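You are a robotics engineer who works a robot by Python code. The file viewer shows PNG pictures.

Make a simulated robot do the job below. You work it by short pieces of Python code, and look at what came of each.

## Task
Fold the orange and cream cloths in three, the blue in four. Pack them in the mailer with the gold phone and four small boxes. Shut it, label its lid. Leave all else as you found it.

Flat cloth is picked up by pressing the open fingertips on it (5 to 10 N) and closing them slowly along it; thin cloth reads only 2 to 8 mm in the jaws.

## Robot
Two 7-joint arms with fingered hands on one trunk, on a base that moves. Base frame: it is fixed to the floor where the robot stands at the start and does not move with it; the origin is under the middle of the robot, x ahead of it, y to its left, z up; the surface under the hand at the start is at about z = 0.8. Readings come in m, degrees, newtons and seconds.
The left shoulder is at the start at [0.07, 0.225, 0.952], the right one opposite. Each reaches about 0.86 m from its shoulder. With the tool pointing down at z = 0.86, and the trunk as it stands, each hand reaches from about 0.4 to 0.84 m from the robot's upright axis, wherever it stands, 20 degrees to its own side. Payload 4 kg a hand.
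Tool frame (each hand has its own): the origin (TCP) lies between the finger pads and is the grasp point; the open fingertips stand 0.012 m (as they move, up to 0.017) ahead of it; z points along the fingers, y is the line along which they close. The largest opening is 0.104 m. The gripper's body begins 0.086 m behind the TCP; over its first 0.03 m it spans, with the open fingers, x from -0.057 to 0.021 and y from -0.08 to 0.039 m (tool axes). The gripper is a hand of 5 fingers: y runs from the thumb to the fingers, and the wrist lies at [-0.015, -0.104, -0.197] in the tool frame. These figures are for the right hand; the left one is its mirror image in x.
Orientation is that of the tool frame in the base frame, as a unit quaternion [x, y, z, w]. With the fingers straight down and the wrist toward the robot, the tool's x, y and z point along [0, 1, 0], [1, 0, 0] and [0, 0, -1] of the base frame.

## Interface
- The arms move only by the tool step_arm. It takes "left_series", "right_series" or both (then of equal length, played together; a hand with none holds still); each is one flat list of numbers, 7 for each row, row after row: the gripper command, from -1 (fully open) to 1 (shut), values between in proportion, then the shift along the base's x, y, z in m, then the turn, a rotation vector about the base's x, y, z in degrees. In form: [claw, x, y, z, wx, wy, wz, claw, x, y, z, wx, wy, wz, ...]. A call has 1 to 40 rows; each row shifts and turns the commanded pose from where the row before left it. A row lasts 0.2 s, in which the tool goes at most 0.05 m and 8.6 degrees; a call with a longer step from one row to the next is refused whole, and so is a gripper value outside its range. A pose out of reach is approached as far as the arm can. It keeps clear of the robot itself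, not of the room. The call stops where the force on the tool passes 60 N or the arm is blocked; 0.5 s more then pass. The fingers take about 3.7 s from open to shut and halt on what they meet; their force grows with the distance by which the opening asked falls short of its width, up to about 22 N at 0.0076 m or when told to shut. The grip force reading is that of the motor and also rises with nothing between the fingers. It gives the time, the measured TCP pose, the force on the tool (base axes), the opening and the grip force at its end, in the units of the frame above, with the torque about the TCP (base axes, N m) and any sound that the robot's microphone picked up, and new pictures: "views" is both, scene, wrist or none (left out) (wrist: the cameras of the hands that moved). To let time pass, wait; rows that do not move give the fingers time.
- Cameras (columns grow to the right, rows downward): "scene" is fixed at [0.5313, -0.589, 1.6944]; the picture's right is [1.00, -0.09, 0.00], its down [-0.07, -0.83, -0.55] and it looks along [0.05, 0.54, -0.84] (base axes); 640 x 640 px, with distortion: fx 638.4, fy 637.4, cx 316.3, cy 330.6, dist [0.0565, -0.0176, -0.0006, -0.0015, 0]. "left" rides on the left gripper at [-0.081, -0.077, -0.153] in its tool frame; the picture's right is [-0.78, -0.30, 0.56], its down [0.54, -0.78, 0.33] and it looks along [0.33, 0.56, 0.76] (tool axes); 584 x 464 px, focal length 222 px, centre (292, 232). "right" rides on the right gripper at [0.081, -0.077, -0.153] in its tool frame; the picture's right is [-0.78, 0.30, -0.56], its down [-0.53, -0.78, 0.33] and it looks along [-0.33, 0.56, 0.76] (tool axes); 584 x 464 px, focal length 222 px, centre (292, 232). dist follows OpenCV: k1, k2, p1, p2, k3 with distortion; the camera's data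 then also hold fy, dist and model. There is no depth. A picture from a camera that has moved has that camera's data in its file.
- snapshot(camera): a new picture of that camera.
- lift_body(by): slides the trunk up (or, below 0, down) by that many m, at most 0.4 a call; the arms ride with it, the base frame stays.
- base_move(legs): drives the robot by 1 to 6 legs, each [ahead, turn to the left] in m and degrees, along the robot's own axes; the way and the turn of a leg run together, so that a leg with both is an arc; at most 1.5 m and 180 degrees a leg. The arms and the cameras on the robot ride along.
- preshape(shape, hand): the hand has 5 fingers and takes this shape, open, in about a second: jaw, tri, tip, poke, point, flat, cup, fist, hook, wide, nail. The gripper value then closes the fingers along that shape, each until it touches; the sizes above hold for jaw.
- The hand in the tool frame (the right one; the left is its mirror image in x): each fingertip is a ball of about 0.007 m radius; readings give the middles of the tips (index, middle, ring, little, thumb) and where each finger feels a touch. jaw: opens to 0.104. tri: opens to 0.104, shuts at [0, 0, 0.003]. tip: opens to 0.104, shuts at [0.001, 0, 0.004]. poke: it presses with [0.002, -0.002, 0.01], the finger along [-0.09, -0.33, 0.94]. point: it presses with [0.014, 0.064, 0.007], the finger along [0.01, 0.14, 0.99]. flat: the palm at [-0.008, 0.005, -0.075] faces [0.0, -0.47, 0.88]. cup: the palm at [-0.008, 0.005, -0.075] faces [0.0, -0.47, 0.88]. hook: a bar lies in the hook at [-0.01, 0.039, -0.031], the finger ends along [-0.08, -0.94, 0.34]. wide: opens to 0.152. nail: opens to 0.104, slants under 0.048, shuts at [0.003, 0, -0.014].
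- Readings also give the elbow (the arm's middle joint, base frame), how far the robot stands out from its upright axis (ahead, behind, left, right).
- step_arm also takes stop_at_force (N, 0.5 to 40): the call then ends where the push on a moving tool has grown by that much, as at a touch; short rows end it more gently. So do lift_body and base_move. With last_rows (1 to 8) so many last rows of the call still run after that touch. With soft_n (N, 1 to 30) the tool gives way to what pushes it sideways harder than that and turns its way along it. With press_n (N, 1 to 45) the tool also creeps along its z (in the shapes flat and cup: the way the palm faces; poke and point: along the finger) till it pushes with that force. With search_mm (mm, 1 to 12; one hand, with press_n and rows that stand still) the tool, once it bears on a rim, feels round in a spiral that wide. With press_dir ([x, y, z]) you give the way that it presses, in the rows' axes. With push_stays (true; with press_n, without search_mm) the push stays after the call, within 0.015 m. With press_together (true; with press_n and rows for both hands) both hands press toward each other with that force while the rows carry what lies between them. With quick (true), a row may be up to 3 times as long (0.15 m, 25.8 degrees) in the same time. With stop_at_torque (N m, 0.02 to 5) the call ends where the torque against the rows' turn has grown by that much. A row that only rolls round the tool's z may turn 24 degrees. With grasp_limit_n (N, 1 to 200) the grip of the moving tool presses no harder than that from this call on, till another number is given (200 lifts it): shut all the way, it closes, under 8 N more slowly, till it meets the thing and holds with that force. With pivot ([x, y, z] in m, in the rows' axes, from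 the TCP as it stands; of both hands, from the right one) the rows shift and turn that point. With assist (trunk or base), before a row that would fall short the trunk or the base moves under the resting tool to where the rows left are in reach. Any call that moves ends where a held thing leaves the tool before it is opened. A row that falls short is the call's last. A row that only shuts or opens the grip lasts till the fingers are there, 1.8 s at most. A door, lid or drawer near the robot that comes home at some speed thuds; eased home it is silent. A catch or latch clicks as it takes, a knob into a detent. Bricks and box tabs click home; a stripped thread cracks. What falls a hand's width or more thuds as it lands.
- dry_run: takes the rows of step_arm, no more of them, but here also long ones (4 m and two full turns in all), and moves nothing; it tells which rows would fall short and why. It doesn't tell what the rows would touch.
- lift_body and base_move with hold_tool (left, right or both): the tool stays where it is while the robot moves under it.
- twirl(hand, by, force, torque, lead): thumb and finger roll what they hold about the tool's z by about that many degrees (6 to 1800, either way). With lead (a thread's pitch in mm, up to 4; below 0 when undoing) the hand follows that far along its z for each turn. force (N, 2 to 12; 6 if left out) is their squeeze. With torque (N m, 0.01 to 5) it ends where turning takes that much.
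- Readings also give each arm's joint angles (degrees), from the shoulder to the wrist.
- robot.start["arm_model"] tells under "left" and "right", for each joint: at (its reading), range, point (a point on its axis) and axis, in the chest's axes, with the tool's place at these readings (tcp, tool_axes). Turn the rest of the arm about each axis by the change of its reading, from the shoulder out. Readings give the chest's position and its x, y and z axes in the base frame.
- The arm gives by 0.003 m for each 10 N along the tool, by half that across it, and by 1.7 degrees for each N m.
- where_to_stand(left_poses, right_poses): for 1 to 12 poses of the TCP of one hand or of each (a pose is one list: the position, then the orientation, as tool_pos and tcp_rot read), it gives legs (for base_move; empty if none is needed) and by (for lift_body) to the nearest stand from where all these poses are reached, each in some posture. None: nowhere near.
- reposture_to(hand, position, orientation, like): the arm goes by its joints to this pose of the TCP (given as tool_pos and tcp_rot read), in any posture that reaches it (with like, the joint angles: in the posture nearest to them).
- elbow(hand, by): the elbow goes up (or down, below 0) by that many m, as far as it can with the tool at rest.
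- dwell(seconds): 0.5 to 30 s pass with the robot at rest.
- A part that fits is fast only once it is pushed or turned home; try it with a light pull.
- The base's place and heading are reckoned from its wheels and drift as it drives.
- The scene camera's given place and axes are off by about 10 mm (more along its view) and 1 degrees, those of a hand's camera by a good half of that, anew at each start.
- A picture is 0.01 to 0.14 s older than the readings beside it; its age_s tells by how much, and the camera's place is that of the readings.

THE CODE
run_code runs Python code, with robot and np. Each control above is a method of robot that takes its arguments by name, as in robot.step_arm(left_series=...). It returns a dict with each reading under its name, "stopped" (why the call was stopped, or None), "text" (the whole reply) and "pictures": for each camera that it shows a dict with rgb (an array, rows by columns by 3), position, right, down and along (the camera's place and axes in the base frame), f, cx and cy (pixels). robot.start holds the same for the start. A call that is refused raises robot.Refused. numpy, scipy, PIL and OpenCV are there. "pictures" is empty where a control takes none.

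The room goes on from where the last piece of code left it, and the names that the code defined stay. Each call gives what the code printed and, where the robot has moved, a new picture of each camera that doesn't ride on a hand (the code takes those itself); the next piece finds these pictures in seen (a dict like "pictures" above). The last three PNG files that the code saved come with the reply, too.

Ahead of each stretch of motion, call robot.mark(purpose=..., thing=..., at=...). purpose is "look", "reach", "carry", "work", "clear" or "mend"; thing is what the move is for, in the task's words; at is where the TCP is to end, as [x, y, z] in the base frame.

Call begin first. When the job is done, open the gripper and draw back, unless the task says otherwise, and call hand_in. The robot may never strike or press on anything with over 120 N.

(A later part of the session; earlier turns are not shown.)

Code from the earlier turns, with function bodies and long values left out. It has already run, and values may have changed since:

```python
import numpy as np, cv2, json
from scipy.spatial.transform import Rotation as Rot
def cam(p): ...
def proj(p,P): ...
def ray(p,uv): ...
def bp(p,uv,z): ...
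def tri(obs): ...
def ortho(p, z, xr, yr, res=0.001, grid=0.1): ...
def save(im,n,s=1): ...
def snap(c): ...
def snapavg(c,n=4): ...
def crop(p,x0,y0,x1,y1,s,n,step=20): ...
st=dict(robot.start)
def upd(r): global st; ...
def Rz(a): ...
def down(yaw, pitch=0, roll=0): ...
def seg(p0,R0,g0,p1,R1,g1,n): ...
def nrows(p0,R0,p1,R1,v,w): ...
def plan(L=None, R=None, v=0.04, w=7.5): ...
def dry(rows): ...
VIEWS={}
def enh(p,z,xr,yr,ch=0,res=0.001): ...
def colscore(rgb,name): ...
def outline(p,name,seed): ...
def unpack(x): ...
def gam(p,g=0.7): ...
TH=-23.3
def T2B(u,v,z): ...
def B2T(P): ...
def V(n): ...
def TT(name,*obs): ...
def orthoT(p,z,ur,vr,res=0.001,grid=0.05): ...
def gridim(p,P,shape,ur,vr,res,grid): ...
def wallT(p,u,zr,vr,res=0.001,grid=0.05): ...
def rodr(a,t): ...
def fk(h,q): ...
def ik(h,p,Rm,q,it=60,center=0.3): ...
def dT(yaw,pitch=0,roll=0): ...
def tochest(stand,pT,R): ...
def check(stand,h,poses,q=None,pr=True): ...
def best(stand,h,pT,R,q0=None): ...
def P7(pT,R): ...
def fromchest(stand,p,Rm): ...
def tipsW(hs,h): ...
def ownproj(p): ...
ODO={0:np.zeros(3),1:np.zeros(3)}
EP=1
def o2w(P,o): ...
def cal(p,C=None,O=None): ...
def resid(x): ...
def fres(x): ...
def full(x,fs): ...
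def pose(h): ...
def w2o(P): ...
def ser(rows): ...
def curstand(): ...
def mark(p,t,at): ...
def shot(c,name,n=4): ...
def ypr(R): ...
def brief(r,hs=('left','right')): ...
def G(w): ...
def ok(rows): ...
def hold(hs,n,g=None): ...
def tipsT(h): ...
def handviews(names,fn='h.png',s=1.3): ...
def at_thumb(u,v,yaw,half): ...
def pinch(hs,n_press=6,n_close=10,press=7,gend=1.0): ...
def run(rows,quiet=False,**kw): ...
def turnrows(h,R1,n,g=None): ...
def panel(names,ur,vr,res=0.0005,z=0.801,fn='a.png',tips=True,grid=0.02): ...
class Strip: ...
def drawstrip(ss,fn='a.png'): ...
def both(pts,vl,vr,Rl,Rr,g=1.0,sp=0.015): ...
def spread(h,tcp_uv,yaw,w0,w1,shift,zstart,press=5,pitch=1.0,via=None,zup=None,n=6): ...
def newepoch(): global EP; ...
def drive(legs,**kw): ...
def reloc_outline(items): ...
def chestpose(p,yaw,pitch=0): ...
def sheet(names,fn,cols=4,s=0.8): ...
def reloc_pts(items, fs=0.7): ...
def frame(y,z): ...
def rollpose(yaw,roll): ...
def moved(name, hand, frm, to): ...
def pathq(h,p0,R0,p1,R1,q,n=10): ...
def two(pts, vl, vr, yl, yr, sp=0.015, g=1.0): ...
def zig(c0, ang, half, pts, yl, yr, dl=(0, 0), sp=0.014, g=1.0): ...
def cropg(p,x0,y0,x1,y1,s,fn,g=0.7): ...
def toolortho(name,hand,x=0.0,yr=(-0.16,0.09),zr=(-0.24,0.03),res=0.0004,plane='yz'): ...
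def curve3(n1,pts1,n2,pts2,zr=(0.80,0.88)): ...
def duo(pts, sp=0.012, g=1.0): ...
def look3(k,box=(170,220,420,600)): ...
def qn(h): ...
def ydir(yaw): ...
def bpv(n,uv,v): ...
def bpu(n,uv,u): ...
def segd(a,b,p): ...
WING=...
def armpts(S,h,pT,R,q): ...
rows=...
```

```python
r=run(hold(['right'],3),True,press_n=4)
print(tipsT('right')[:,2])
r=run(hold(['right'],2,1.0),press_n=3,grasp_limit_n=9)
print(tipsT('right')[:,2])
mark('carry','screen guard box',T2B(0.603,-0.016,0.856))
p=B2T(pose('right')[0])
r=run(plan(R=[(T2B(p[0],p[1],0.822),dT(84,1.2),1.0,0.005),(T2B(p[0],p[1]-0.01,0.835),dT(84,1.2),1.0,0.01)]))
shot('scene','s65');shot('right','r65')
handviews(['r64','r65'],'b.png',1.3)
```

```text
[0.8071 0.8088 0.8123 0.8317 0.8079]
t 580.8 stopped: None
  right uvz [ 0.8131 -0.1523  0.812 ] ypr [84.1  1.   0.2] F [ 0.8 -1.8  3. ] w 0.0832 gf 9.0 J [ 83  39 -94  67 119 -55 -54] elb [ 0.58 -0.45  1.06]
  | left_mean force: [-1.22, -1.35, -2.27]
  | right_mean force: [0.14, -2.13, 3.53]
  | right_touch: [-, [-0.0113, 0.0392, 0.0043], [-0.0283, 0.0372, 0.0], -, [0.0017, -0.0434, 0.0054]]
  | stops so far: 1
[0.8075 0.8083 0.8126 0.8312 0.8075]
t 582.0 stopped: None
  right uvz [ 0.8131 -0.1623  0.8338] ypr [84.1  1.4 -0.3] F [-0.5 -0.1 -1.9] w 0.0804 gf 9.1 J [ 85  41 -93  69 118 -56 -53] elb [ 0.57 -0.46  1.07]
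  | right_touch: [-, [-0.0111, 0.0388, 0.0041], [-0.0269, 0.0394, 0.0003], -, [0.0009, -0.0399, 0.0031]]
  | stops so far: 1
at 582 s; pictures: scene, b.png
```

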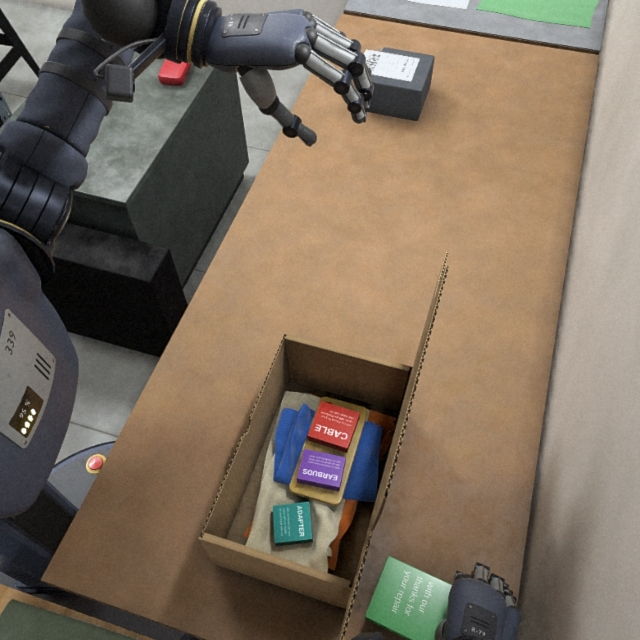

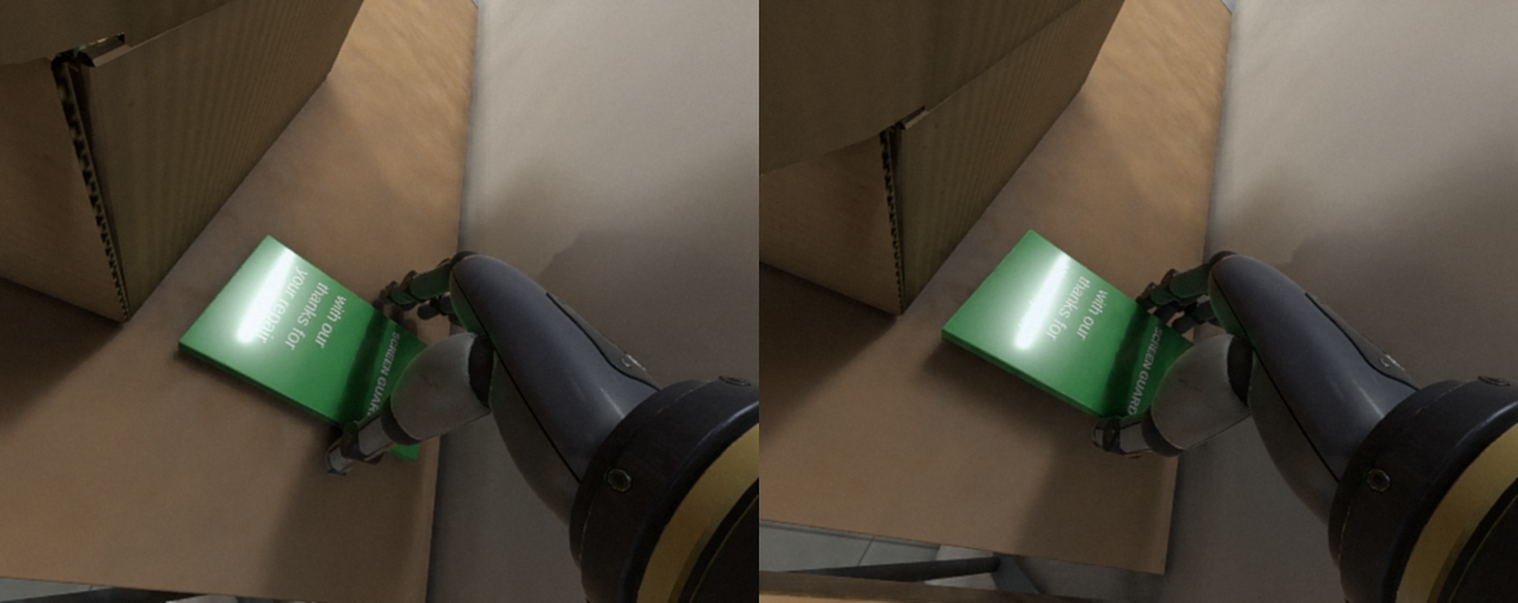

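```python
rows=plan(R=[(T2B(0.813,-0.25,0.865),dT(84,1),1.0,0.022),(T2B(0.805,-0.37,0.912),dT(84,1),1.0,0.03),(T2B(0.70,-0.39,0.95),dT(80,1),1.0,0.03),(T2B(0.605,-0.37,0.968),dT(76,1),1.0,0.03),(T2B(0.587,-0.23,0.972),dT(62,1),1.0,0.03),(T2B(0.595,-0.11,0.97),dT(36,1),1.0,0.03)])
print(len(rows['right']))
if ok(rows):
    r=run(rows)
    shot('scene','s66');shot('right','r66')
    save(VIEWS['r66']['rgb'],'b.png',1.6)
```

```text
28
t 588.2 stopped: None
  right uvz [ 0.5948 -0.11    0.9704] ypr [35.6  1.4  0.1] F [-0.5  0.4 -0.1] w 0.0806 gf 9.0 J [104  46 -88 133  70 -76  69] elb [ 0.55 -0.49  1.15]
  | right_touch: [-, [-0.0107, 0.0393, 0.0038], [-0.0272, 0.038, 0.0003], -, [0.0004, -0.04, 0.0036]]
  | stops so far: 1
at 588 s; pictures: scene, b.png
```

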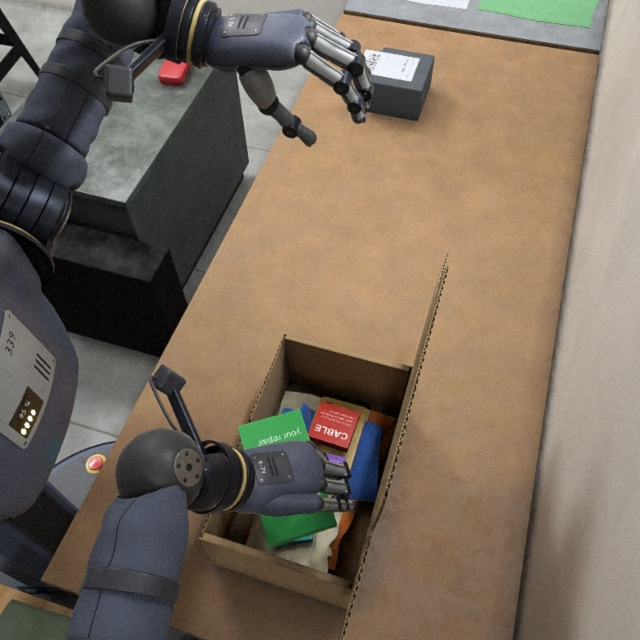

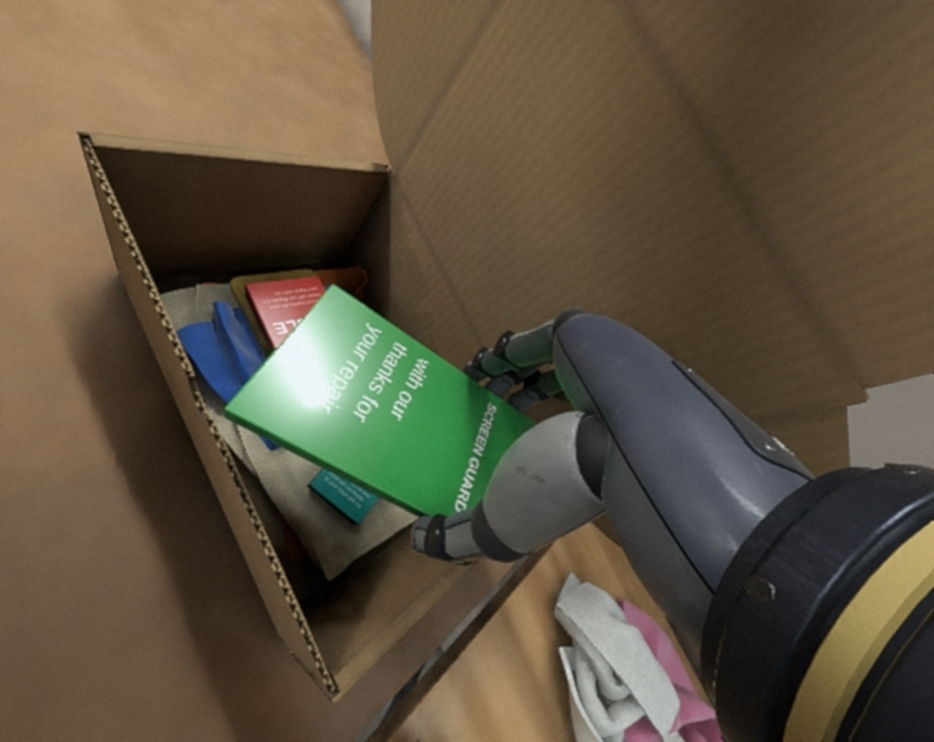

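```python
rows=plan(R=[(T2B(0.599,-0.03,0.96),dT(12,1),1.0,0.025),(T2B(0.599,-0.018,0.935),dT(6,1),1.0,0.02),(T2B(0.599,-0.018,0.882),dT(5,1),1.0,0.02),(T2B(0.599,-0.018,0.856),dT(5,1),1.0,0.009)])
if ok(rows):
    r=run(rows)
    shot('scene','s67');shot('right','r67')
    save(VIEWS['r67']['rgb'],'b.png',1.6)
```

```text
t 591.1 stopped: None
  right uvz [ 0.5998 -0.0179  0.8554] ypr [ 5.   0.8 -0. ] F [-1.8 -0.7  2.6] w 0.079 gf 9.1 J [  95   17 -102  118   54  -93  112] elb [ 0.6  -0.33  1.11]
  | right_touch: [-, [-0.0101, 0.0398, 0.0033], [-0.0277, 0.0381, -0.0002], -, [0.0002, -0.0403, 0.0028]]
  | stops so far: 1
at 591 s; pictures: scene, b.png
```

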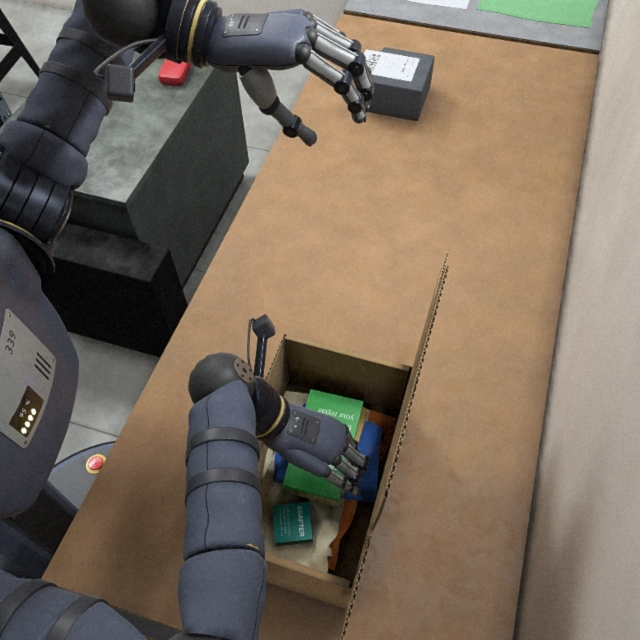

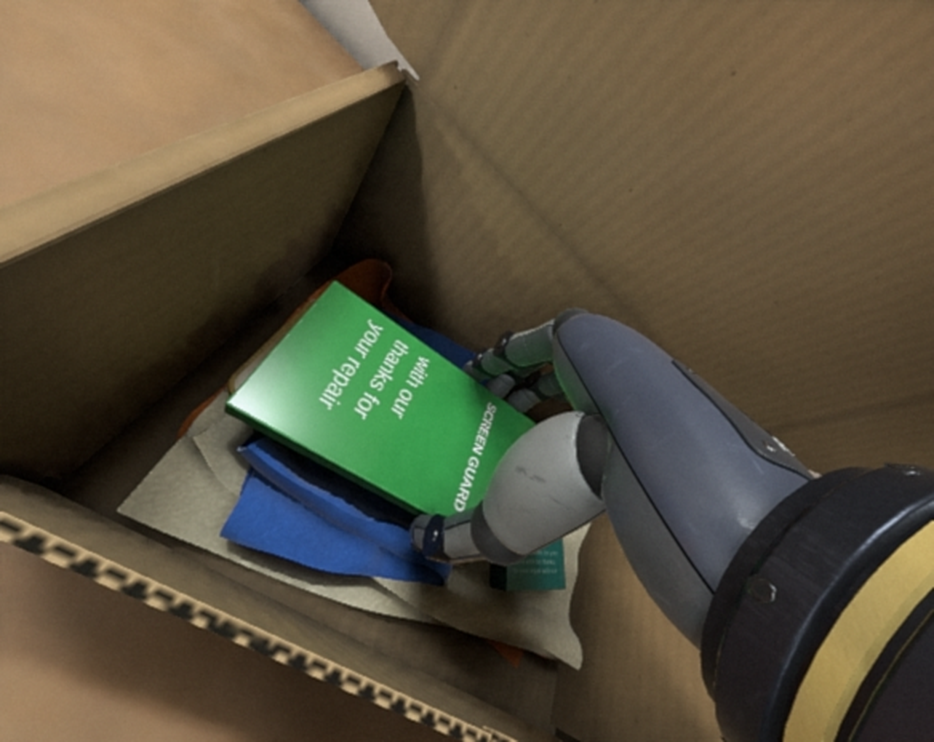

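```python
mark('clear','screen guard box',T2B(0.56,-0.05,1.04))
r=run(hold(['right'],1,G(0.096)),True)
rows=plan(R=[(T2B(0.599,-0.018,0.885),dT(5,1),None,0.016),(T2B(0.597,-0.025,0.95),dT(9,1),None,0.035),(T2B(0.56,-0.06,0.985),dT(22,5),None,0.035)])
if ok(rows):
    r=run(rows)
    shot('scene','s68');shot('right','r68')
    r=upd(robot.lift_body(by=0.075));brief(r)
    shot('scene','s69');shot('right','r69')
    handviews(['r68','r69'],'b.png',1.3)
```

```text
t 594.3 stopped: None
  right uvz [ 0.5609 -0.059   0.985 ] ypr [22.3  4.9  0.3] F [ 0.2 -1.1 -0.1] w 0.0959 gf 0.1 J [108  30 -88 134  67 -91  96] elb [ 0.58 -0.4   1.18]
  | stops so far: 1
t 595.7 stopped: None
  left uvz [0.5567 0.1829 1.3236] ypr [ 6.1 37.6  0.1] F [-0.8 -3.3 -2.6] w 0.0498 gf 0.1 J [138  64 -85 127  72 -75  61] elb [0.2  0.41 1.28]
  right uvz [ 0.5605 -0.0593  1.0588] ypr [22.3  4.8  0.2] F [-0.9 -0.8  0.1] w 0.0959 gf 0.1 J [108  30 -88 134  67 -91  96] elb [ 0.58 -0.4   1.26]
  | stops so far: 1
at 596 s; pictures: scene, b.png
```

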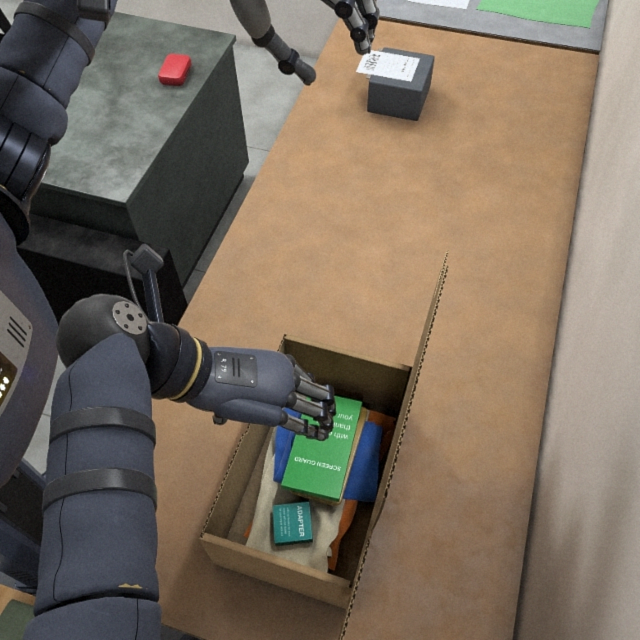

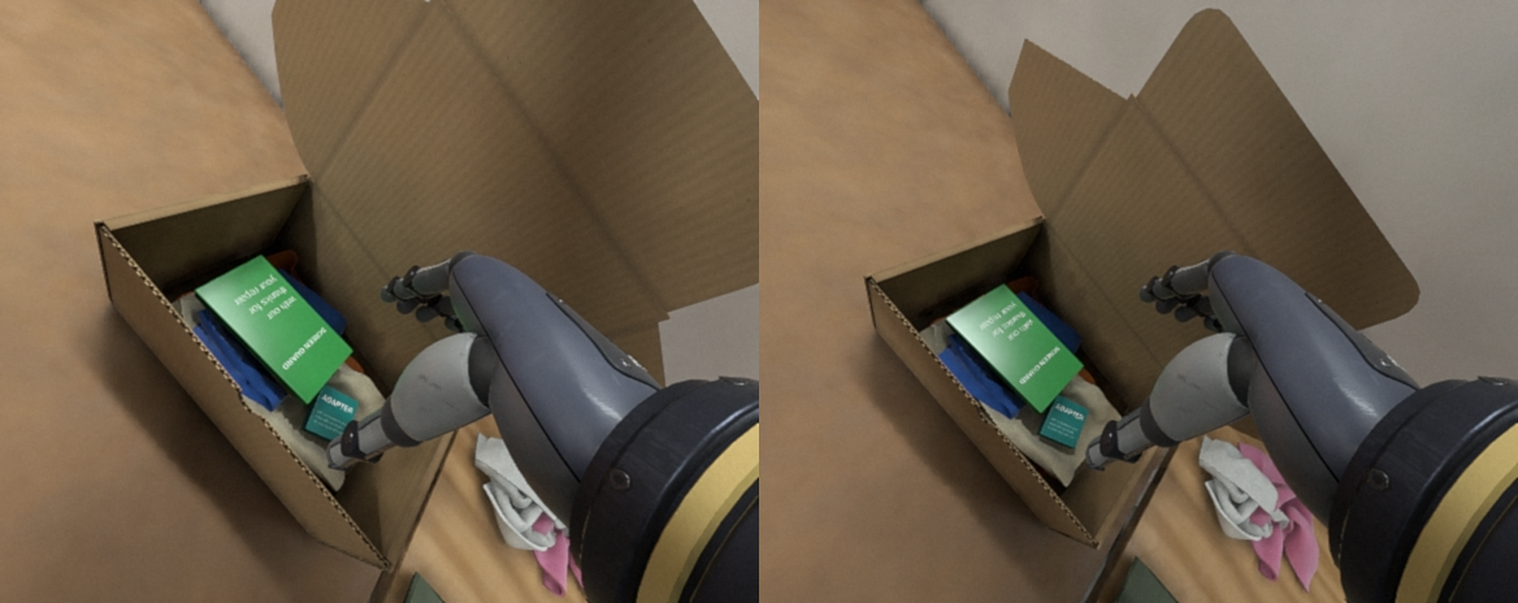

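```python
look3(70)
```

```text
at 596 s; pictures: b.png, c.png, a.png
```

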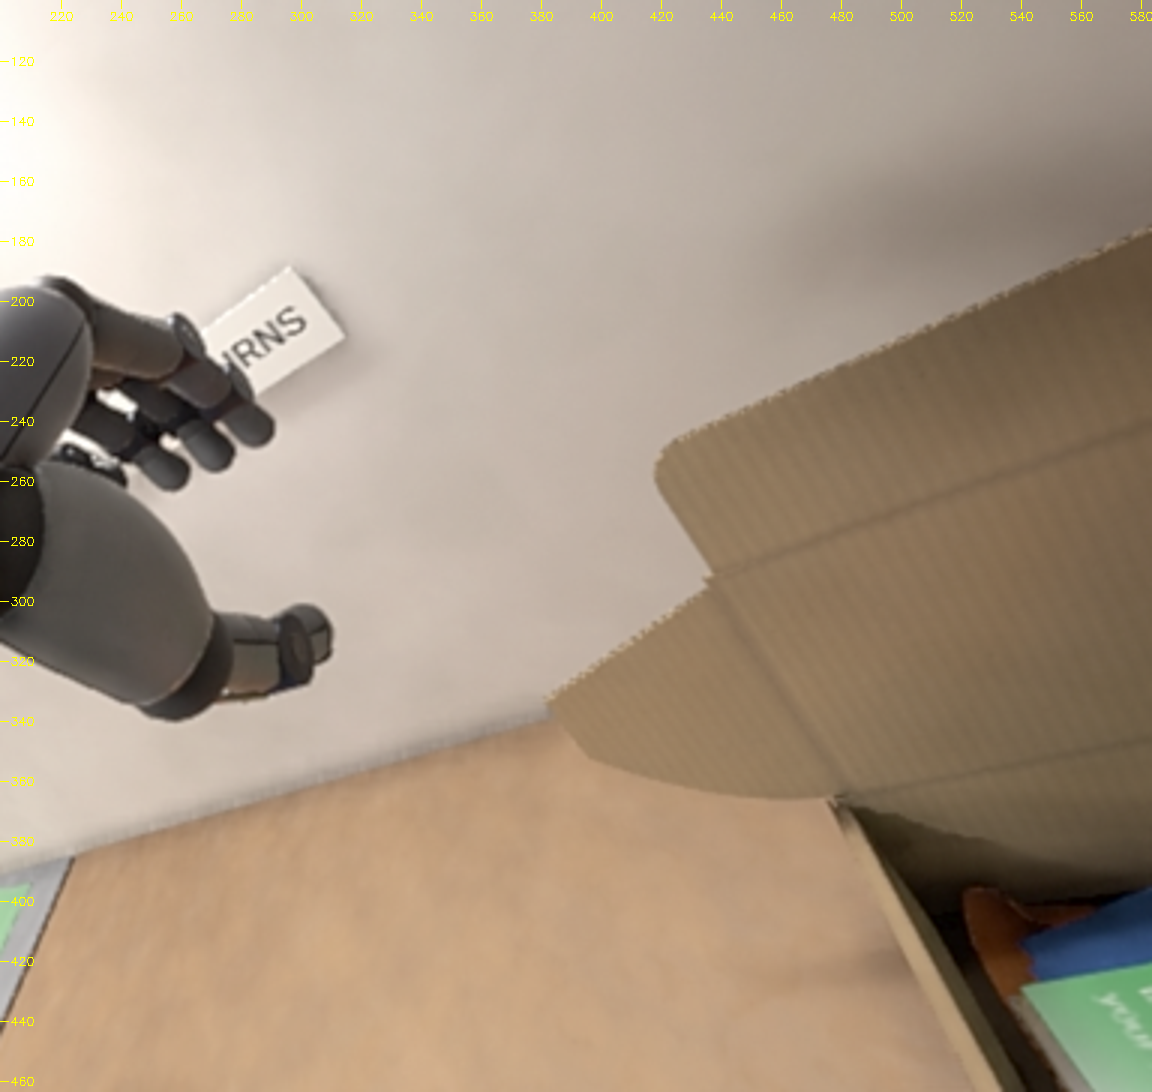

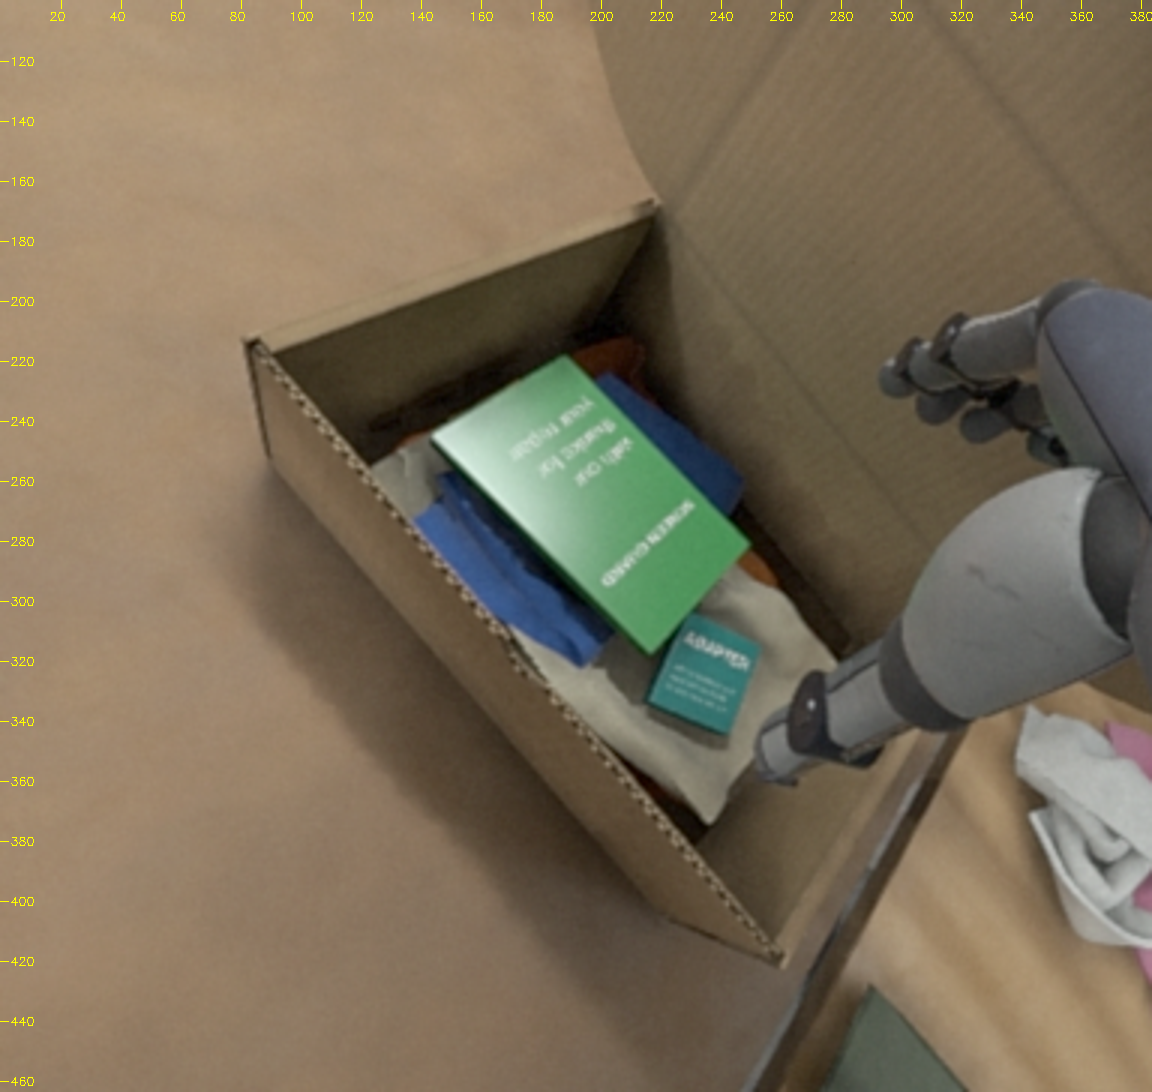

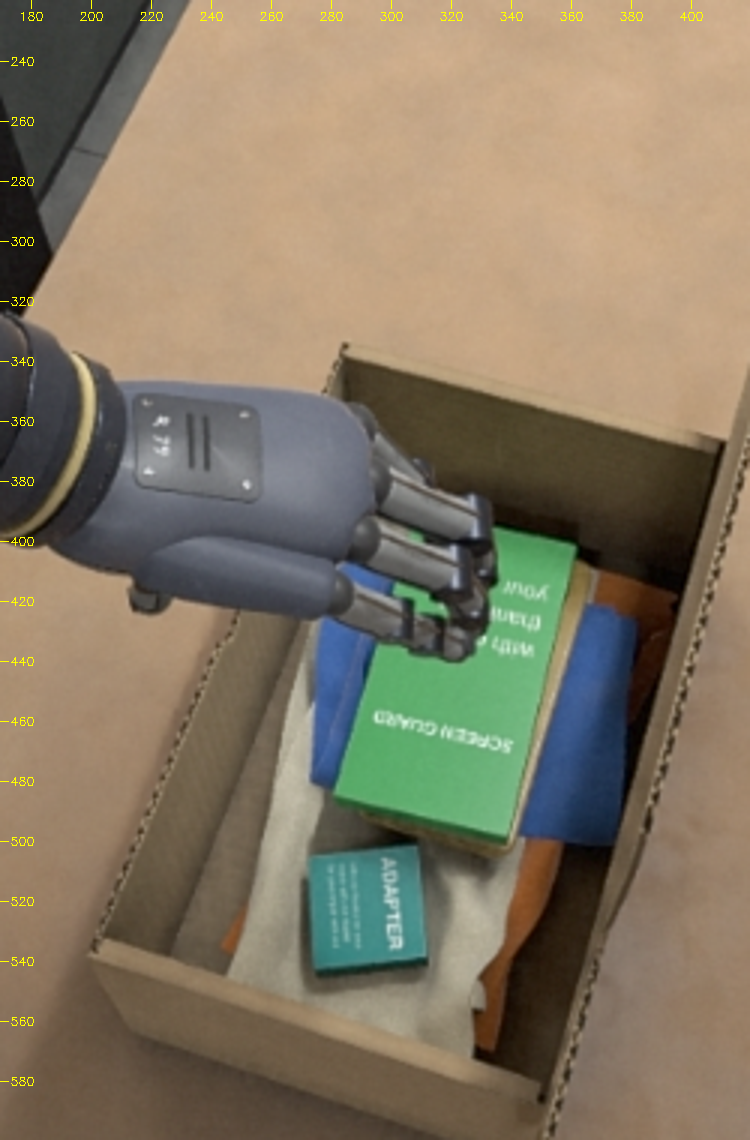

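```python
print({k:v for k,v in st.items() if k not in('pictures','text')})
def RT(R): return Rot.from_euler('z',-TH,degrees=True)*R     # tool rot in bench axes
def tcp_for(pt,R,off): return np.array(pt)-RT(R).apply(off)
for a in [(0,0,20),(0,0,-20),(0,30,0)]:
    print(a,RT(dT(*a)).as_matrix().T.round(2))
shot('scene','s70'); save(VIEWS['s70']['rgb'],'a.png') if False else cropg(VIEWS['s70'],0,0,640,640,2,'a.png',0.8)
cropg(VIEWS['l70'],0,0,584,464,2,'b.png',0.8)
```

```text
{'stopped': None, 'clock': 595.7, 'left_tool_pos': [0.5891, -0.0469, 1.3236], 'left_tcp_rot': [0.753, 0.574, 0.196, 0.256], 'left_ft_force': [-2.0, -2.7, -2.6], 'left_torque': [-0.12, -0.39, 0.38], 'left_gripper_width': 0.0498, 'left_grip_force': 0.1, 'left_shape': 'jaw', 'left_fingertips': [[-0.0059, 0.0324, 0.0043], [0.0105, 0.0321, 0.0045], [0.0261, 0.0334, 0.0001], [0.0427, 0.0352, -0.0125], [-0.0003, -0.0332, 0.0034]], 'left_joint angles': [137.5, 64.2, -85.2, 127.2, 72.1, -75.0, 61.2], 'left_elbow': [0.342, 0.297, 1.285], 'right_tool_pos': [0.5043, -0.2738, 1.0588], 'right_tcp_rot': [0.701, 0.712, 0.031, 0.028], 'right_ft_force': [-1.1, -0.4, 0.1], 'right_torque': [0.06, -0.11, -0.03], 'right_gripper_width': 0.0959, 'right_grip_force': 0.1, 'right_shape': 'jaw', 'right_fingertips': [[0.0065, 0.0552, 0.004], [-0.0105, 0.0545, 0.004], [-0.0271, 0.0563, 0.001], [-0.0432, 0.0515, -0.0165], [-0.0008, -0.0567, 0.0026]], 'right_joint angles': [107.9, 29.5, -88.3, 133.6, 66.9, -91.0, 96.1], 'right_elbow': [0.397, -0.602, 1.257], 'trunk travel left (down, up)': [-0.659, 0.281], 'robot x, y, heading': [0.097, -0.1905, -7.6], 'stands out': [0.51, 0.27, 0.58, 0.43], 'chest position': [0.098, -0.1878, 1.1651], 'chest axes': [[0.9911, -0.1332, -0.0005], [0.1332, 0.9911, -0.0002], [0.0005, 0.0001, 1.0]], 'arm_model':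 {'left': {'at': [89.98, 79.74, -46.57, 108.35, 86.3, -98.38, 25.95], 'range': [[-66.0, 170.0], [-23.0, 147.0], [-147.0, 147.0], [2.0, 144.0], [-164.0, 164.0], [-115.0, 115.0], [-172.0, 172.0]], 'point': [[0.0698, 0.1548, 0.0001], [0.0698, 0.2248, 0.0001], [0.0875, 0.3223, 0.0001], [0.1429, 0.547, 0.0139], [0.2125, 0.5219, 0.083], [0.3437, 0.4307, 0.2205], [0.3768, 0.4307, 0.1766]], 'axis': [[0.0, -1.0, -0.0002], [0.0001, -0.0002, 1.0], [-0.1782, -0.984, -0.0001], [0.6764, -0.1224, -0.7263], [-0.6222, 0.4327, -0.6524], [-0.3496, -0.8992, -0.263], [-0.6023, 0.0007, 0.7983]], 'slides': [False, False, False, False, False, False, False], 'tcp': [0.4483, 0.4155, 0.0233], 'tool_axes': [[0.0004, 1.0, -0.0006], [1.0, -0.0004, 0.0006], [0.0006, -0.0006, -1.0]]}, 'right': {'at': [106.44, 23.68, -78.44, 100.18, -108.07, 96.09, -106.37], 'range': [[-66.0, 170.0], [-23.0, 147.0], [-147.0, 147.0], [2.0, 144.0], [-164.0, 164.0], [-115.0, 115.0], [-172.0, 172.0]], 'point': [[0.0698, -0.1552, 0.0001], [0.0698, -0.2252, 0.0], [0.1568, -0.2649, 0.0257], [0.3661, -0.3397, 0.0917], [0.4004, -0.2498, 0.123], [0.4342, -0.0487, 0.1764], [0.4674, -0.0488, 0.1325]], 'axis': [[0.0, -1.0, -0.0002], [0.2832, 0.0002, -0.9591], [0.8783, -0.4016, 0.2593], [-0.3547, -0.1837, 0.9168], [0.1603, 0.954, 0.2532], [-0.7657, 0.2821, -0.578], [0.6024, -0.0005, -0.7982]], 'slides': [False, False, False, False, False, False, False], 'tcp': [0.5388, -0.0338, -0.0208], 'tool_axes': [[0.0006, 1.0, -0.0002], [1.0, -0.0006, 0.0007], [0.0007, -0.0002, -1.0]]}}, "left joints allow a turn about the tool's z of": [210.0, -130.0], "right joints allow a turn about the tool's z of": [120.0, -250.0], 'left_mean force': [-1.6, -1.16, -1.37], 'right_mean force': [-1.38, -0.04, 2.32], 'stopped in row 2 (left hand)': 'the held thing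 left the tool; the commanded pose is now the measured one', 'stopped in row 1 (left hand)': 'the held thing left the tool; the commanded pose is now the measured one', 'right_touch': [None, [-0.0101, 0.0398, 0.0033], [-0.0277, 0.0381, -0.0002], None, [0.0002, -0.0403, 0.0028]], 'stops so far': 1, 'stopped in leg 1': "the robot was blocked (the scanner: something stands in the base's way); the commanded pose is now the measured one", 'left_touch': [[-0.0058, 0.0292, 0.0035], [0.011, 0.0287, 0.0036], [0.0272, 0.0281, 0.0001], None, [-0.0009, -0.0304, 0.0029]]}
(0, 0, 20) [[-0.    0.94  0.34]
 [ 1.    0.    0.  ]
 [ 0.    0.34 -0.94]]
(0, 0, -20) [[-0.    0.94 -0.34]
 [ 1.    0.   -0.  ]
 [ 0.   -0.34 -0.94]]
(0, 30, 0) [[ 0.    1.    0.  ]
 [ 0.87  0.    0.5 ]
 [ 0.5   0.   -0.87]]
at 596 s; pictures: a.png, b.png
```

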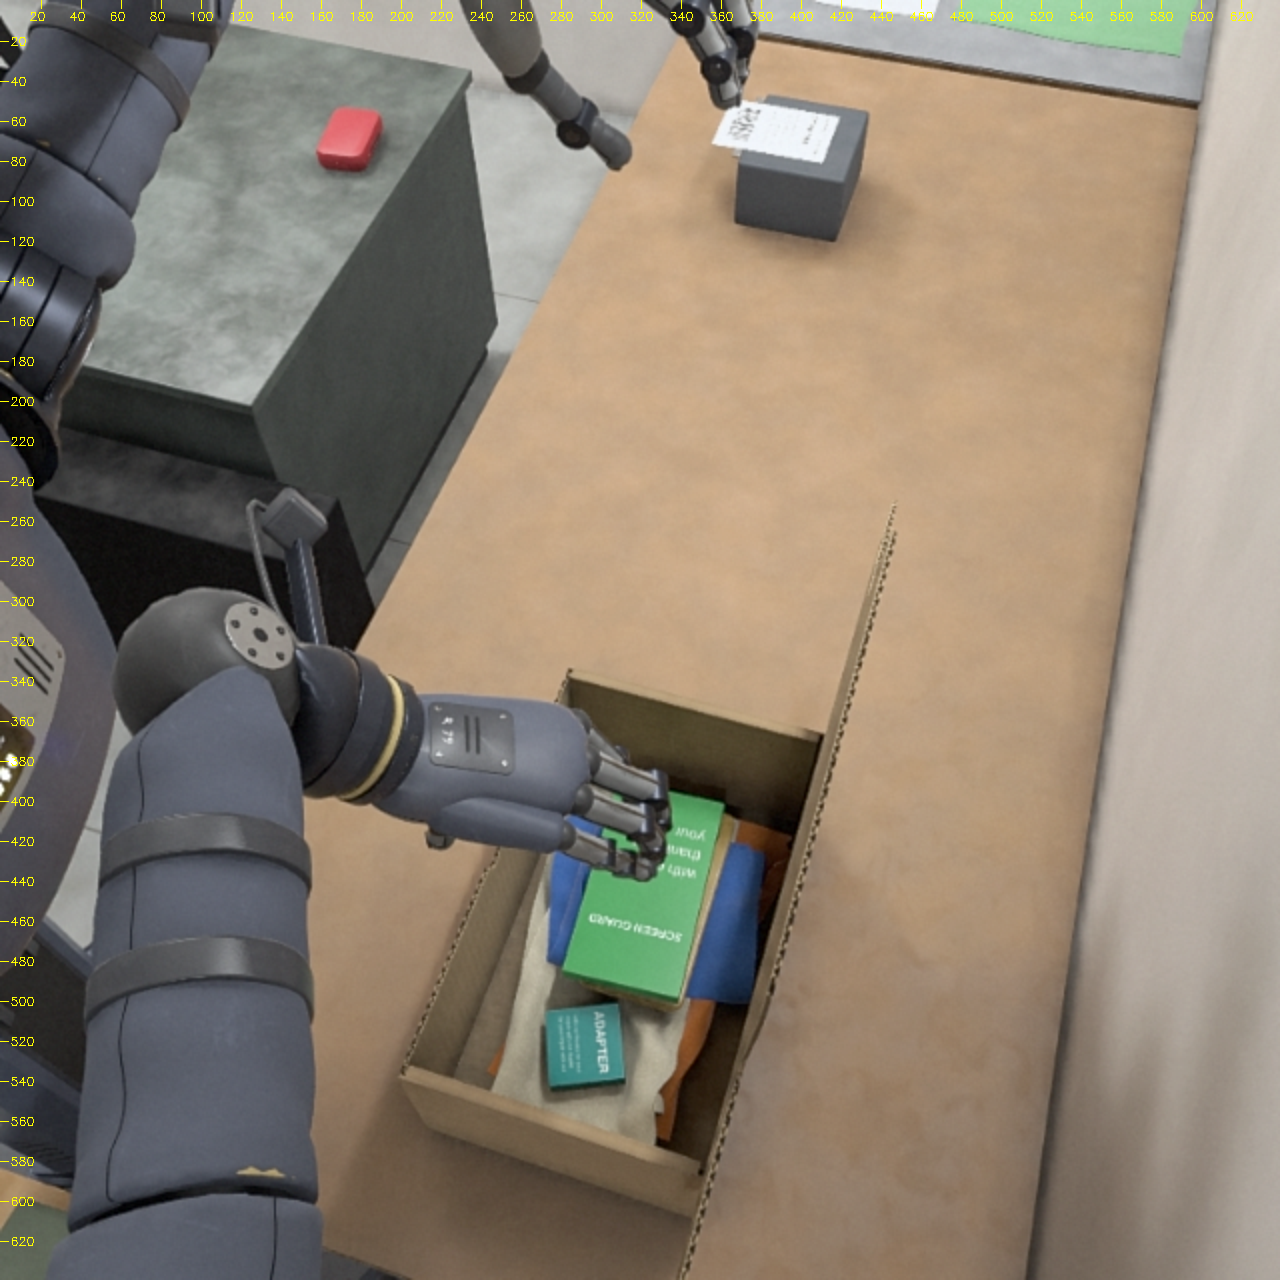

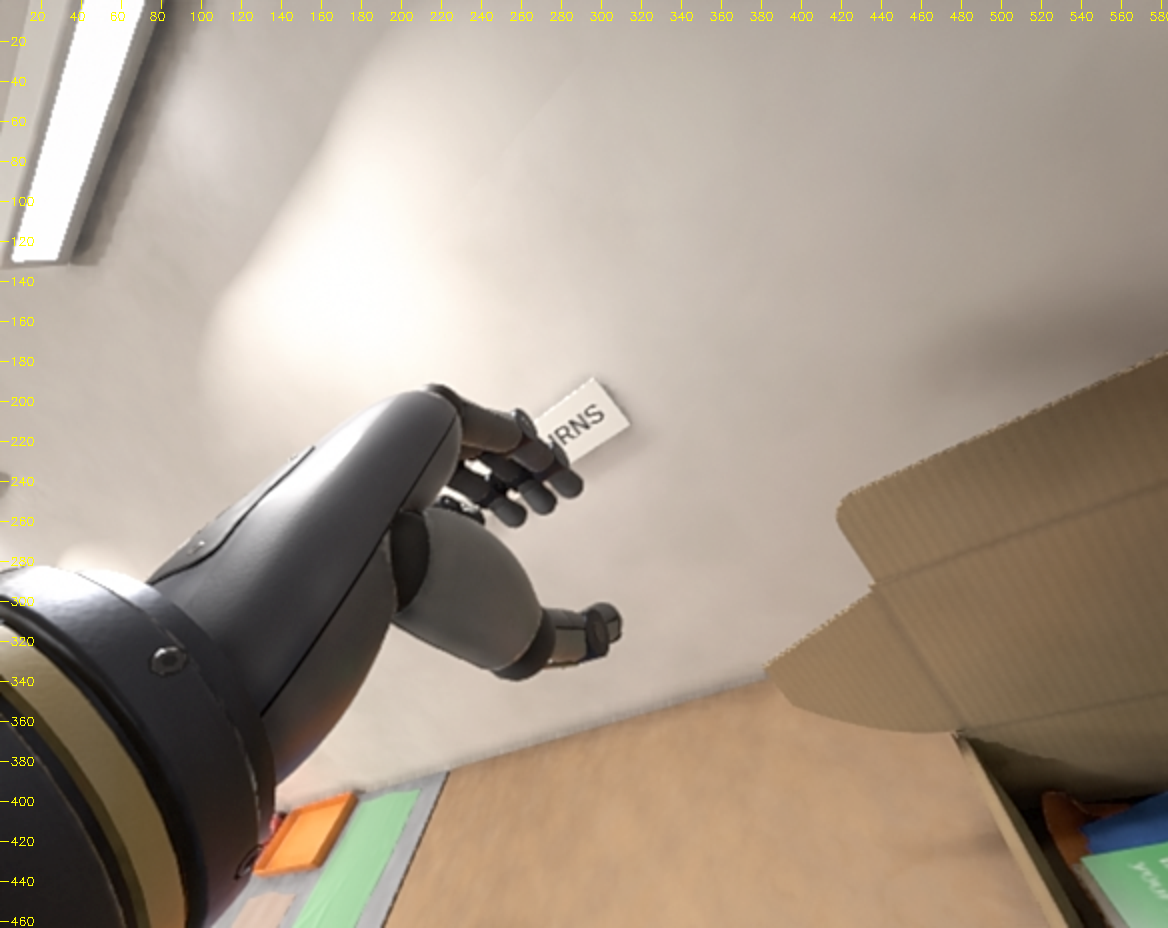

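```python
def tipoff(h,f,w):
    sx=1 if h=='right' else -1
    return {'i':np.array([0.006*sx,w/2+0.007,0.004]),'m':np.array([-0.011*sx,w/2+0.007,0.004]),'t':np.array([0,-w/2-0.008,0.003])}[f]
HU,HZ,LL=0.688,0.923,0.181
def lidpt(al,a,n=0):  # al: lid angle above horizontal (90 upright); a along lid; n outward
    c,s=np.cos(np.radians(al)),np.sin(np.radians(al));return np.array([HU-a*c+n*s,HZ+a*s+n*c])
def flappt(al,ph,s,n=0):
    b=np.radians(al-ph);return lidpt(al,LL)+s*np.array([-np.cos(b),np.sin(b)])+n*np.array([np.sin(b),np.cos(b)])
def wingpt(h,th,d,z,n=0.0085,u0=0.693):
    sg=1 if h=='left' else -1;v0=0.105 if h=='left' else -0.168;t=np.radians(th)
    return np.array([u0-d*np.sin(t)+n*np.cos(t),v0+sg*(d*np.cos(t)+n*np.sin(t)),z])
def P3(uz,v): return np.array([uz[0],v,uz[1]])
Lp=[(np.array([0.72,0.13,1.13]),dT(0,0,-20)),(np.array([0.722,0.122,1.065]),dT(0,0,-20))]
for th in(0,45,105):
    R=dT(-th*0.2,5);Lp.append((tcp_for(wingpt('left',th,0.097,1.025),R,tipoff('left','i',0.07)),R))
Lp+=[(np.array([0.45,0.4,1.05]),dT(10,30)),(np.array([0.38,0.80,0.89]),dT(15,55)),(np.array([0.43,0.825,0.873]),dT(15,55)),(np.array([0.40,0.82,0.95]),dT(15,55)),(np.array([0.48,0.3,1.0]),dT(-20,55)),(np.array([0.6,0.02,0.95]),dT(-70,55))]
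Rp=[]
for ph in(0,45,90,115):
    R=dT(0,0);Rp.append((tcp_for(P3(flappt(93,ph,0.062,0.0085),-0.07),R,tipoff('right','i',0.07)),R))
for th in(0,45,105):
    R=dT(th*0.2,5);Rp.append((tcp_for(wingpt('right',th,0.097,1.025),R,tipoff('right','i',0.07)),R))
Rp+=[(np.array([0.68,-0.05,1.08]),dT(0,-5)),(np.array([0.6,-0.05,1.04]),dT(0,10)),(np.array([0.53,-0.05,0.97]),dT(0,30)),(np.array([0.53,-0.05,0.935]),dT(0,10))]
for S in[(0.03,0.01,0,1.165),(0.03,0.01,0,1.08)]:
    print(S);check(S,'left',Lp,qn('left'));check(S,'right',Rp,qn('right'))
```

```text
(0.03, 0.01, 0, 1.165)
left [0.72 0.13 1.13] m 53 j6 q [106.  33. -91.  74.  88. -62.  50.] elb [0.38 0.4  1.25] wr [0.62 0.21 1.31] wr_c [0.59 0.2  0.15]
left [0.722 0.122 1.065] m 57 j2 q [ 99.  34. -90.  77.  81. -58.  54.] elb [0.38 0.4  1.21] wr [0.62 0.2  1.25] wr_c [0.59 0.19 0.08]
left [0.659 0.208 1.025] m 44 j4 q [100.  47. -95. 100.  61. -67.  61.] elb [0.34 0.46 1.21] wr [0.54 0.22 1.21] wr_c [0.51 0.21 0.05]
left [0.59  0.192 1.025] m 28 j4 q [ 99.  54. -92. 116.  62. -68.  59.] elb [0.31 0.49 1.2 ] wr [0.47 0.23 1.21] wr_c [0.44 0.22 0.05]
left [0.56  0.109 1.025] m 25 j4 q [ 98.  46. -90. 119.  63. -68.  58.] elb [0.34 0.46 1.2 ] wr [0.45 0.17 1.21] wr_c [0.42 0.16 0.05]
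left [0.45 0.4  1.05] m -48 j4 q [ 91. 111. -90. 144.  32. -51.  69.] elb [-0.    0.55  1.16] wr [0.27 0.4  1.17] wr_c [0.24 0.39 0.  ]
left [0.38 0.8  0.89] m 11 j3 q [ 145.  128. -136.   57.   -7.   42.   66.] elb [0.  0.5 1. ] wr [0.16 0.76 0.92] wr_c [ 0.13  0.75 -0.25]
left [0.43  0.825 0.873] m -12 j1 q [ 170.  126. -141.   38.  -28.   49.   71.] elb [0.08 0.51 0.98] wr [0.21 0.78 0.9 ] wr_c [ 0.18  0.77 -0.27]
left [0.4  0.82 0.95] m 16 j3 q [ 143.  122. -131.   58.  -12.   39.   75.] elb [0.01 0.52 1.03] wr [0.18 0.78 0.98] wr_c [ 0.15  0.77 -0.19]
left [0.48 0.3  1.  ] m -90 j3 q [ 135.  123. -147.  138.  -33.   -7.   90.] elb [-0.01  0.52  1.03] wr [0.28 0.4  1.06] wr_c [ 0.25  0.39 -0.11]
left [0.6  0.02 0.95] m -741 j1 q [ 170.  104. -147.  137.   -1.    2.   53.] elb [0.1  0.56 1.1 ] wr [0.32 0.38 1.23] wr_c [0.29 0.37 0.07]
right [ 0.667 -0.076  1.169] m 34 j6 q [115.  24. -92.  79.  80. -81.  56.] elb [ 0.38 -0.33  1.29] wr [ 0.56 -0.09  1.37] wr_c [ 0.53 -0.1   0.2 ]
right [ 0.62  -0.076  1.16 ] m 34 j6 q [119.  29. -95.  92.  82. -81.  64.] elb [ 0.36 -0.36  1.31] wr [ 0.52 -0.09  1.36] wr_c [ 0.49 -0.1   0.19]
right [ 0.594 -0.076  1.119] m 36 j6 q [117.  32. -98. 101.  79. -79.  71.] elb [ 0.36 -0.37  1.3 ] wr [ 0.49 -0.09  1.32] wr_c [ 0.46 -0.1   0.15]
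right [ 0.595 -0.076  1.092] m 37 j6 q [115.  32. -99. 103.  76. -78.  73.] elb [ 0.36 -0.37  1.28] wr [ 0.49 -0.09  1.29] wr_c [ 0.46 -0.1   0.12]
right [ 0.659 -0.271  1.025] m 45 j4 q [101.  57. -96.  99.  66. -62.  50.] elb [ 0.3  -0.48  1.2 ] wr [ 0.54 -0.29  1.21] wr_c [ 0.51 -0.3   0.05]
right [ 0.59  -0.255  1.025] m 30 j4 q [ 98.  66. -91. 114.  67. -63.  46.] elb [ 0.25 -0.51  1.19] wr [ 0.47 -0.29  1.21] wr_c [ 0.44 -0.3   0.05]
right [ 0.56  -0.172  1.025] m 24 j4 q [ 96.  59. -88. 120.  68. -63.  46.] elb [ 0.28 -0.49  1.18] wr [ 0.45 -0.23  1.21] wr_c [ 0.42 -0.24  0.05]
right [ 0.68 -0.05  1.08] m 36 j6 q [105.  20. -92.  76.  76. -79.  57.] elb [ 0.41 -0.31  1.25] wr [ 0.59 -0.07  1.29] wr_c [ 0.56 -0.08  0.12]
right [ 0.6  -0.05  1.04] m 33 j4 q [106.  30. -99. 111.  55. -78.  86.] elb [ 0.38 -0.36  1.24] wr [ 0.46 -0.07  1.22] wr_c [ 0.43 -0.08  0.05]
right [ 0.53 -0.05  0.97] m 11 j4 q [  93.   29. -110.  133.   15.  -97.  110.] elb [ 0.4  -0.36  1.17] wr [ 0.34 -0.07  1.09] wr_c [ 0.31 -0.08 -0.08]
right [ 0.53  -0.05   0.935] m 19 j4 q [  93.   31. -104.  125.   38.  -85.  101.] elb [ 0.39 -0.37  1.18] wr [ 0.39 -0.07  1.11] wr_c [ 0.36 -0.08 -0.05]
(0.03, 0.01, 0, 1.08)
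left [0.72 0.13 1.13] m 45 j6 q [113.  28. -88.  64.  94. -70.  45.] elb [0.38 0.37 1.2 ] wr [0.62 0.21 1.31] wr_c [0.59 0.2  0.23]
left [0.722 0.122 1.065] m 50 j6 q [107.  31. -88.  71.  88. -65.  50.] elb [0.38 0.39 1.16] wr [0.62 0.2  1.25] wr_c [0.59 0.19 0.17]
left [0.659 0.208 1.025] m 43 j6 q [110.  45. -94.  96.  72. -72.  55.] elb [0.33 0.45 1.16] wr [0.54 0.22 1.21] wr_c [0.51 0.21 0.13]
left [0.59  0.192 1.025] m 33 j4 q [110.  52. -91. 111.  74. -73.  54.] elb [0.31 0.48 1.16] wr [0.47 0.23 1.21] wr_c [0.44 0.22 0.13]
left [0.56  0.109 1.025] m 30 j4 q [110.  44. -89. 114.  76. -71.  54.] elb [0.34 0.45 1.16] wr [0.45 0.17 1.21] wr_c [0.42 0.16 0.13]
left [0.45 0.4  1.05] m -2 j4 q [109. 106. -81. 144.  57. -65.  54.] elb [0.03 0.56 1.06] wr [0.26 0.38 1.17] wr_c [0.23 0.37 0.09]
left [0.38 0.8  0.89] m 30 j3 q [  74.  109. -117.   69.   67.   50.   36.] elb [0.01 0.55 1.1 ] wr [0.16 0.76 0.92] wr_c [ 0.13  0.75 -0.16]
left [0.43  0.825 0.873] m 39 j3 q [  55.   96. -108.   55.   77.   55.   39.] elb [0.09 0.57 1.08] wr [0.21 0.78 0.9 ] wr_c [ 0.18  0.77 -0.18]
left [0.4  0.82 0.95] m 38 j2 q [ 55. 109. -97.  66.  67.  48.  44.] elb [0.03 0.55 1.13] wr [0.18 0.78 0.98] wr_c [ 0.15  0.77 -0.1 ]
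left [0.48 0.3  1.  ] m 1 j4 q [ 61. 107. -80. 143. 125.  26. -42.] elb [0.03 0.56 1.12] wr [0.28 0.39 1.03] wr_c [ 0.25  0.38 -0.05]
left [0.6  0.02 0.95] m 46 j4 q [ 42.  33. -38.  98. 114. -36. -56.] elb [0.3  0.41 0.88] wr [0.54 0.23 0.98] wr_c [ 0.51  0.22 -0.1 ]
right [ 0.667 -0.076  1.169] m 29 j6 q [123.  19. -91.  66.  87. -86.  47.] elb [ 0.37 -0.3   1.25] wr [ 0.56 -0.09  1.37] wr_c [ 0.53 -0.1   0.29]
right [ 0.62  -0.076  1.16 ] m 30 j6 q [127.  25. -95.  80.  91. -85.  56.] elb [ 0.35 -0.33  1.26] wr [ 0.52 -0.09  1.36] wr_c [ 0.49 -0.1   0.28]
right [ 0.594 -0.076  1.119] m 32 j6 q [126.  29. -97.  92.  89. -83.  63.] elb [ 0.34 -0.36  1.25] wr [ 0.49 -0.09  1.32] wr_c [ 0.46 -0.1   0.24]
right [ 0.595 -0.076  1.092] m 34 j6 q [124.  30. -98.  95.  86. -81.  66.] elb [ 0.35 -0.36  1.24] wr [ 0.49 -0.09  1.29] wr_c [ 0.46 -0.1   0.21]
right [ 0.659 -0.271  1.025] m 46 j6 q [111.  54. -96.  95.  75. -69.  44.] elb [ 0.3  -0.47  1.15] wr [ 0.54 -0.29  1.21] wr_c [ 0.51 -0.3   0.13]
right [ 0.59  -0.255  1.025] m 34 j4 q [109.  63. -90. 110.  78. -71.  41.] elb [ 0.26 -0.5   1.14] wr [ 0.47 -0.29  1.21] wr_c [ 0.44 -0.3   0.13]
right [ 0.56  -0.172  1.025] m 29 j4 q [108.  57. -87. 115.  80. -70.  41.] elb [ 0.29 -0.48  1.14] wr [ 0.45 -0.23  1.21] wr_c [ 0.42 -0.24  0.13]
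right [ 0.68 -0.05  1.08] m 33 j6 q [115.  17. -94.  67.  86. -82.  51.] elb [ 0.39 -0.29  1.21] wr [ 0.59 -0.07  1.29] wr_c [ 0.56 -0.08  0.21]
right [ 0.6  -0.05  1.04] m 37 j6 q [117.  29. -98. 106.  68. -78.  80.] elb [ 0.37 -0.36  1.21] wr [ 0.46 -0.07  1.22] wr_c [ 0.43 -0.08  0.14]
right [ 0.53 -0.05  0.97] m 9 j4 q [ 113.   29. -110.  135.   34.  -92.  112.] elb [ 0.38 -0.36  1.19] wr [ 0.34 -0.07  1.09] wr_c [ 0.31 -0.08  0.01]
right [ 0.53  -0.05   0.935] m 19 j4 q [ 110.   31. -105.  125.   55.  -81.  100.] elb [ 0.38 -0.37  1.18] wr [ 0.39 -0.07  1.11] wr_c [ 0.36 -0.08  0.03]
at 596 s; pictures: none, as the robot has not moved
```

```python
mark('reach','mailer lid',T2B(0.45,0.0,1.06))
r=drive([[0,-63.5],[-0.198,0],[0,49.6]])
shot('scene','s71');shot('left','l71');shot('right','r71')
cropg(VIEWS['s71'],150,200,480,640,3,'a.png',0.8)
cropg(VIEWS['l71'],0,0,584,464,2,'b.png',0.8)
cropg(VIEWS['r71'],0,0,584,464,2,'c.png',0.8)
for h in('left','right'): print(h,B2T(pose(h)[0]).round(3))
```

```text
t 602.5 stopped: None
  | stops so far: 1
stand [ 0.029  0.017 -0.694  1.165]
left [0.499 0.217 1.325]
right [ 0.443 -0.019  1.06 ]
at 603 s; pictures: scene, a.png, b.png, c.png
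```

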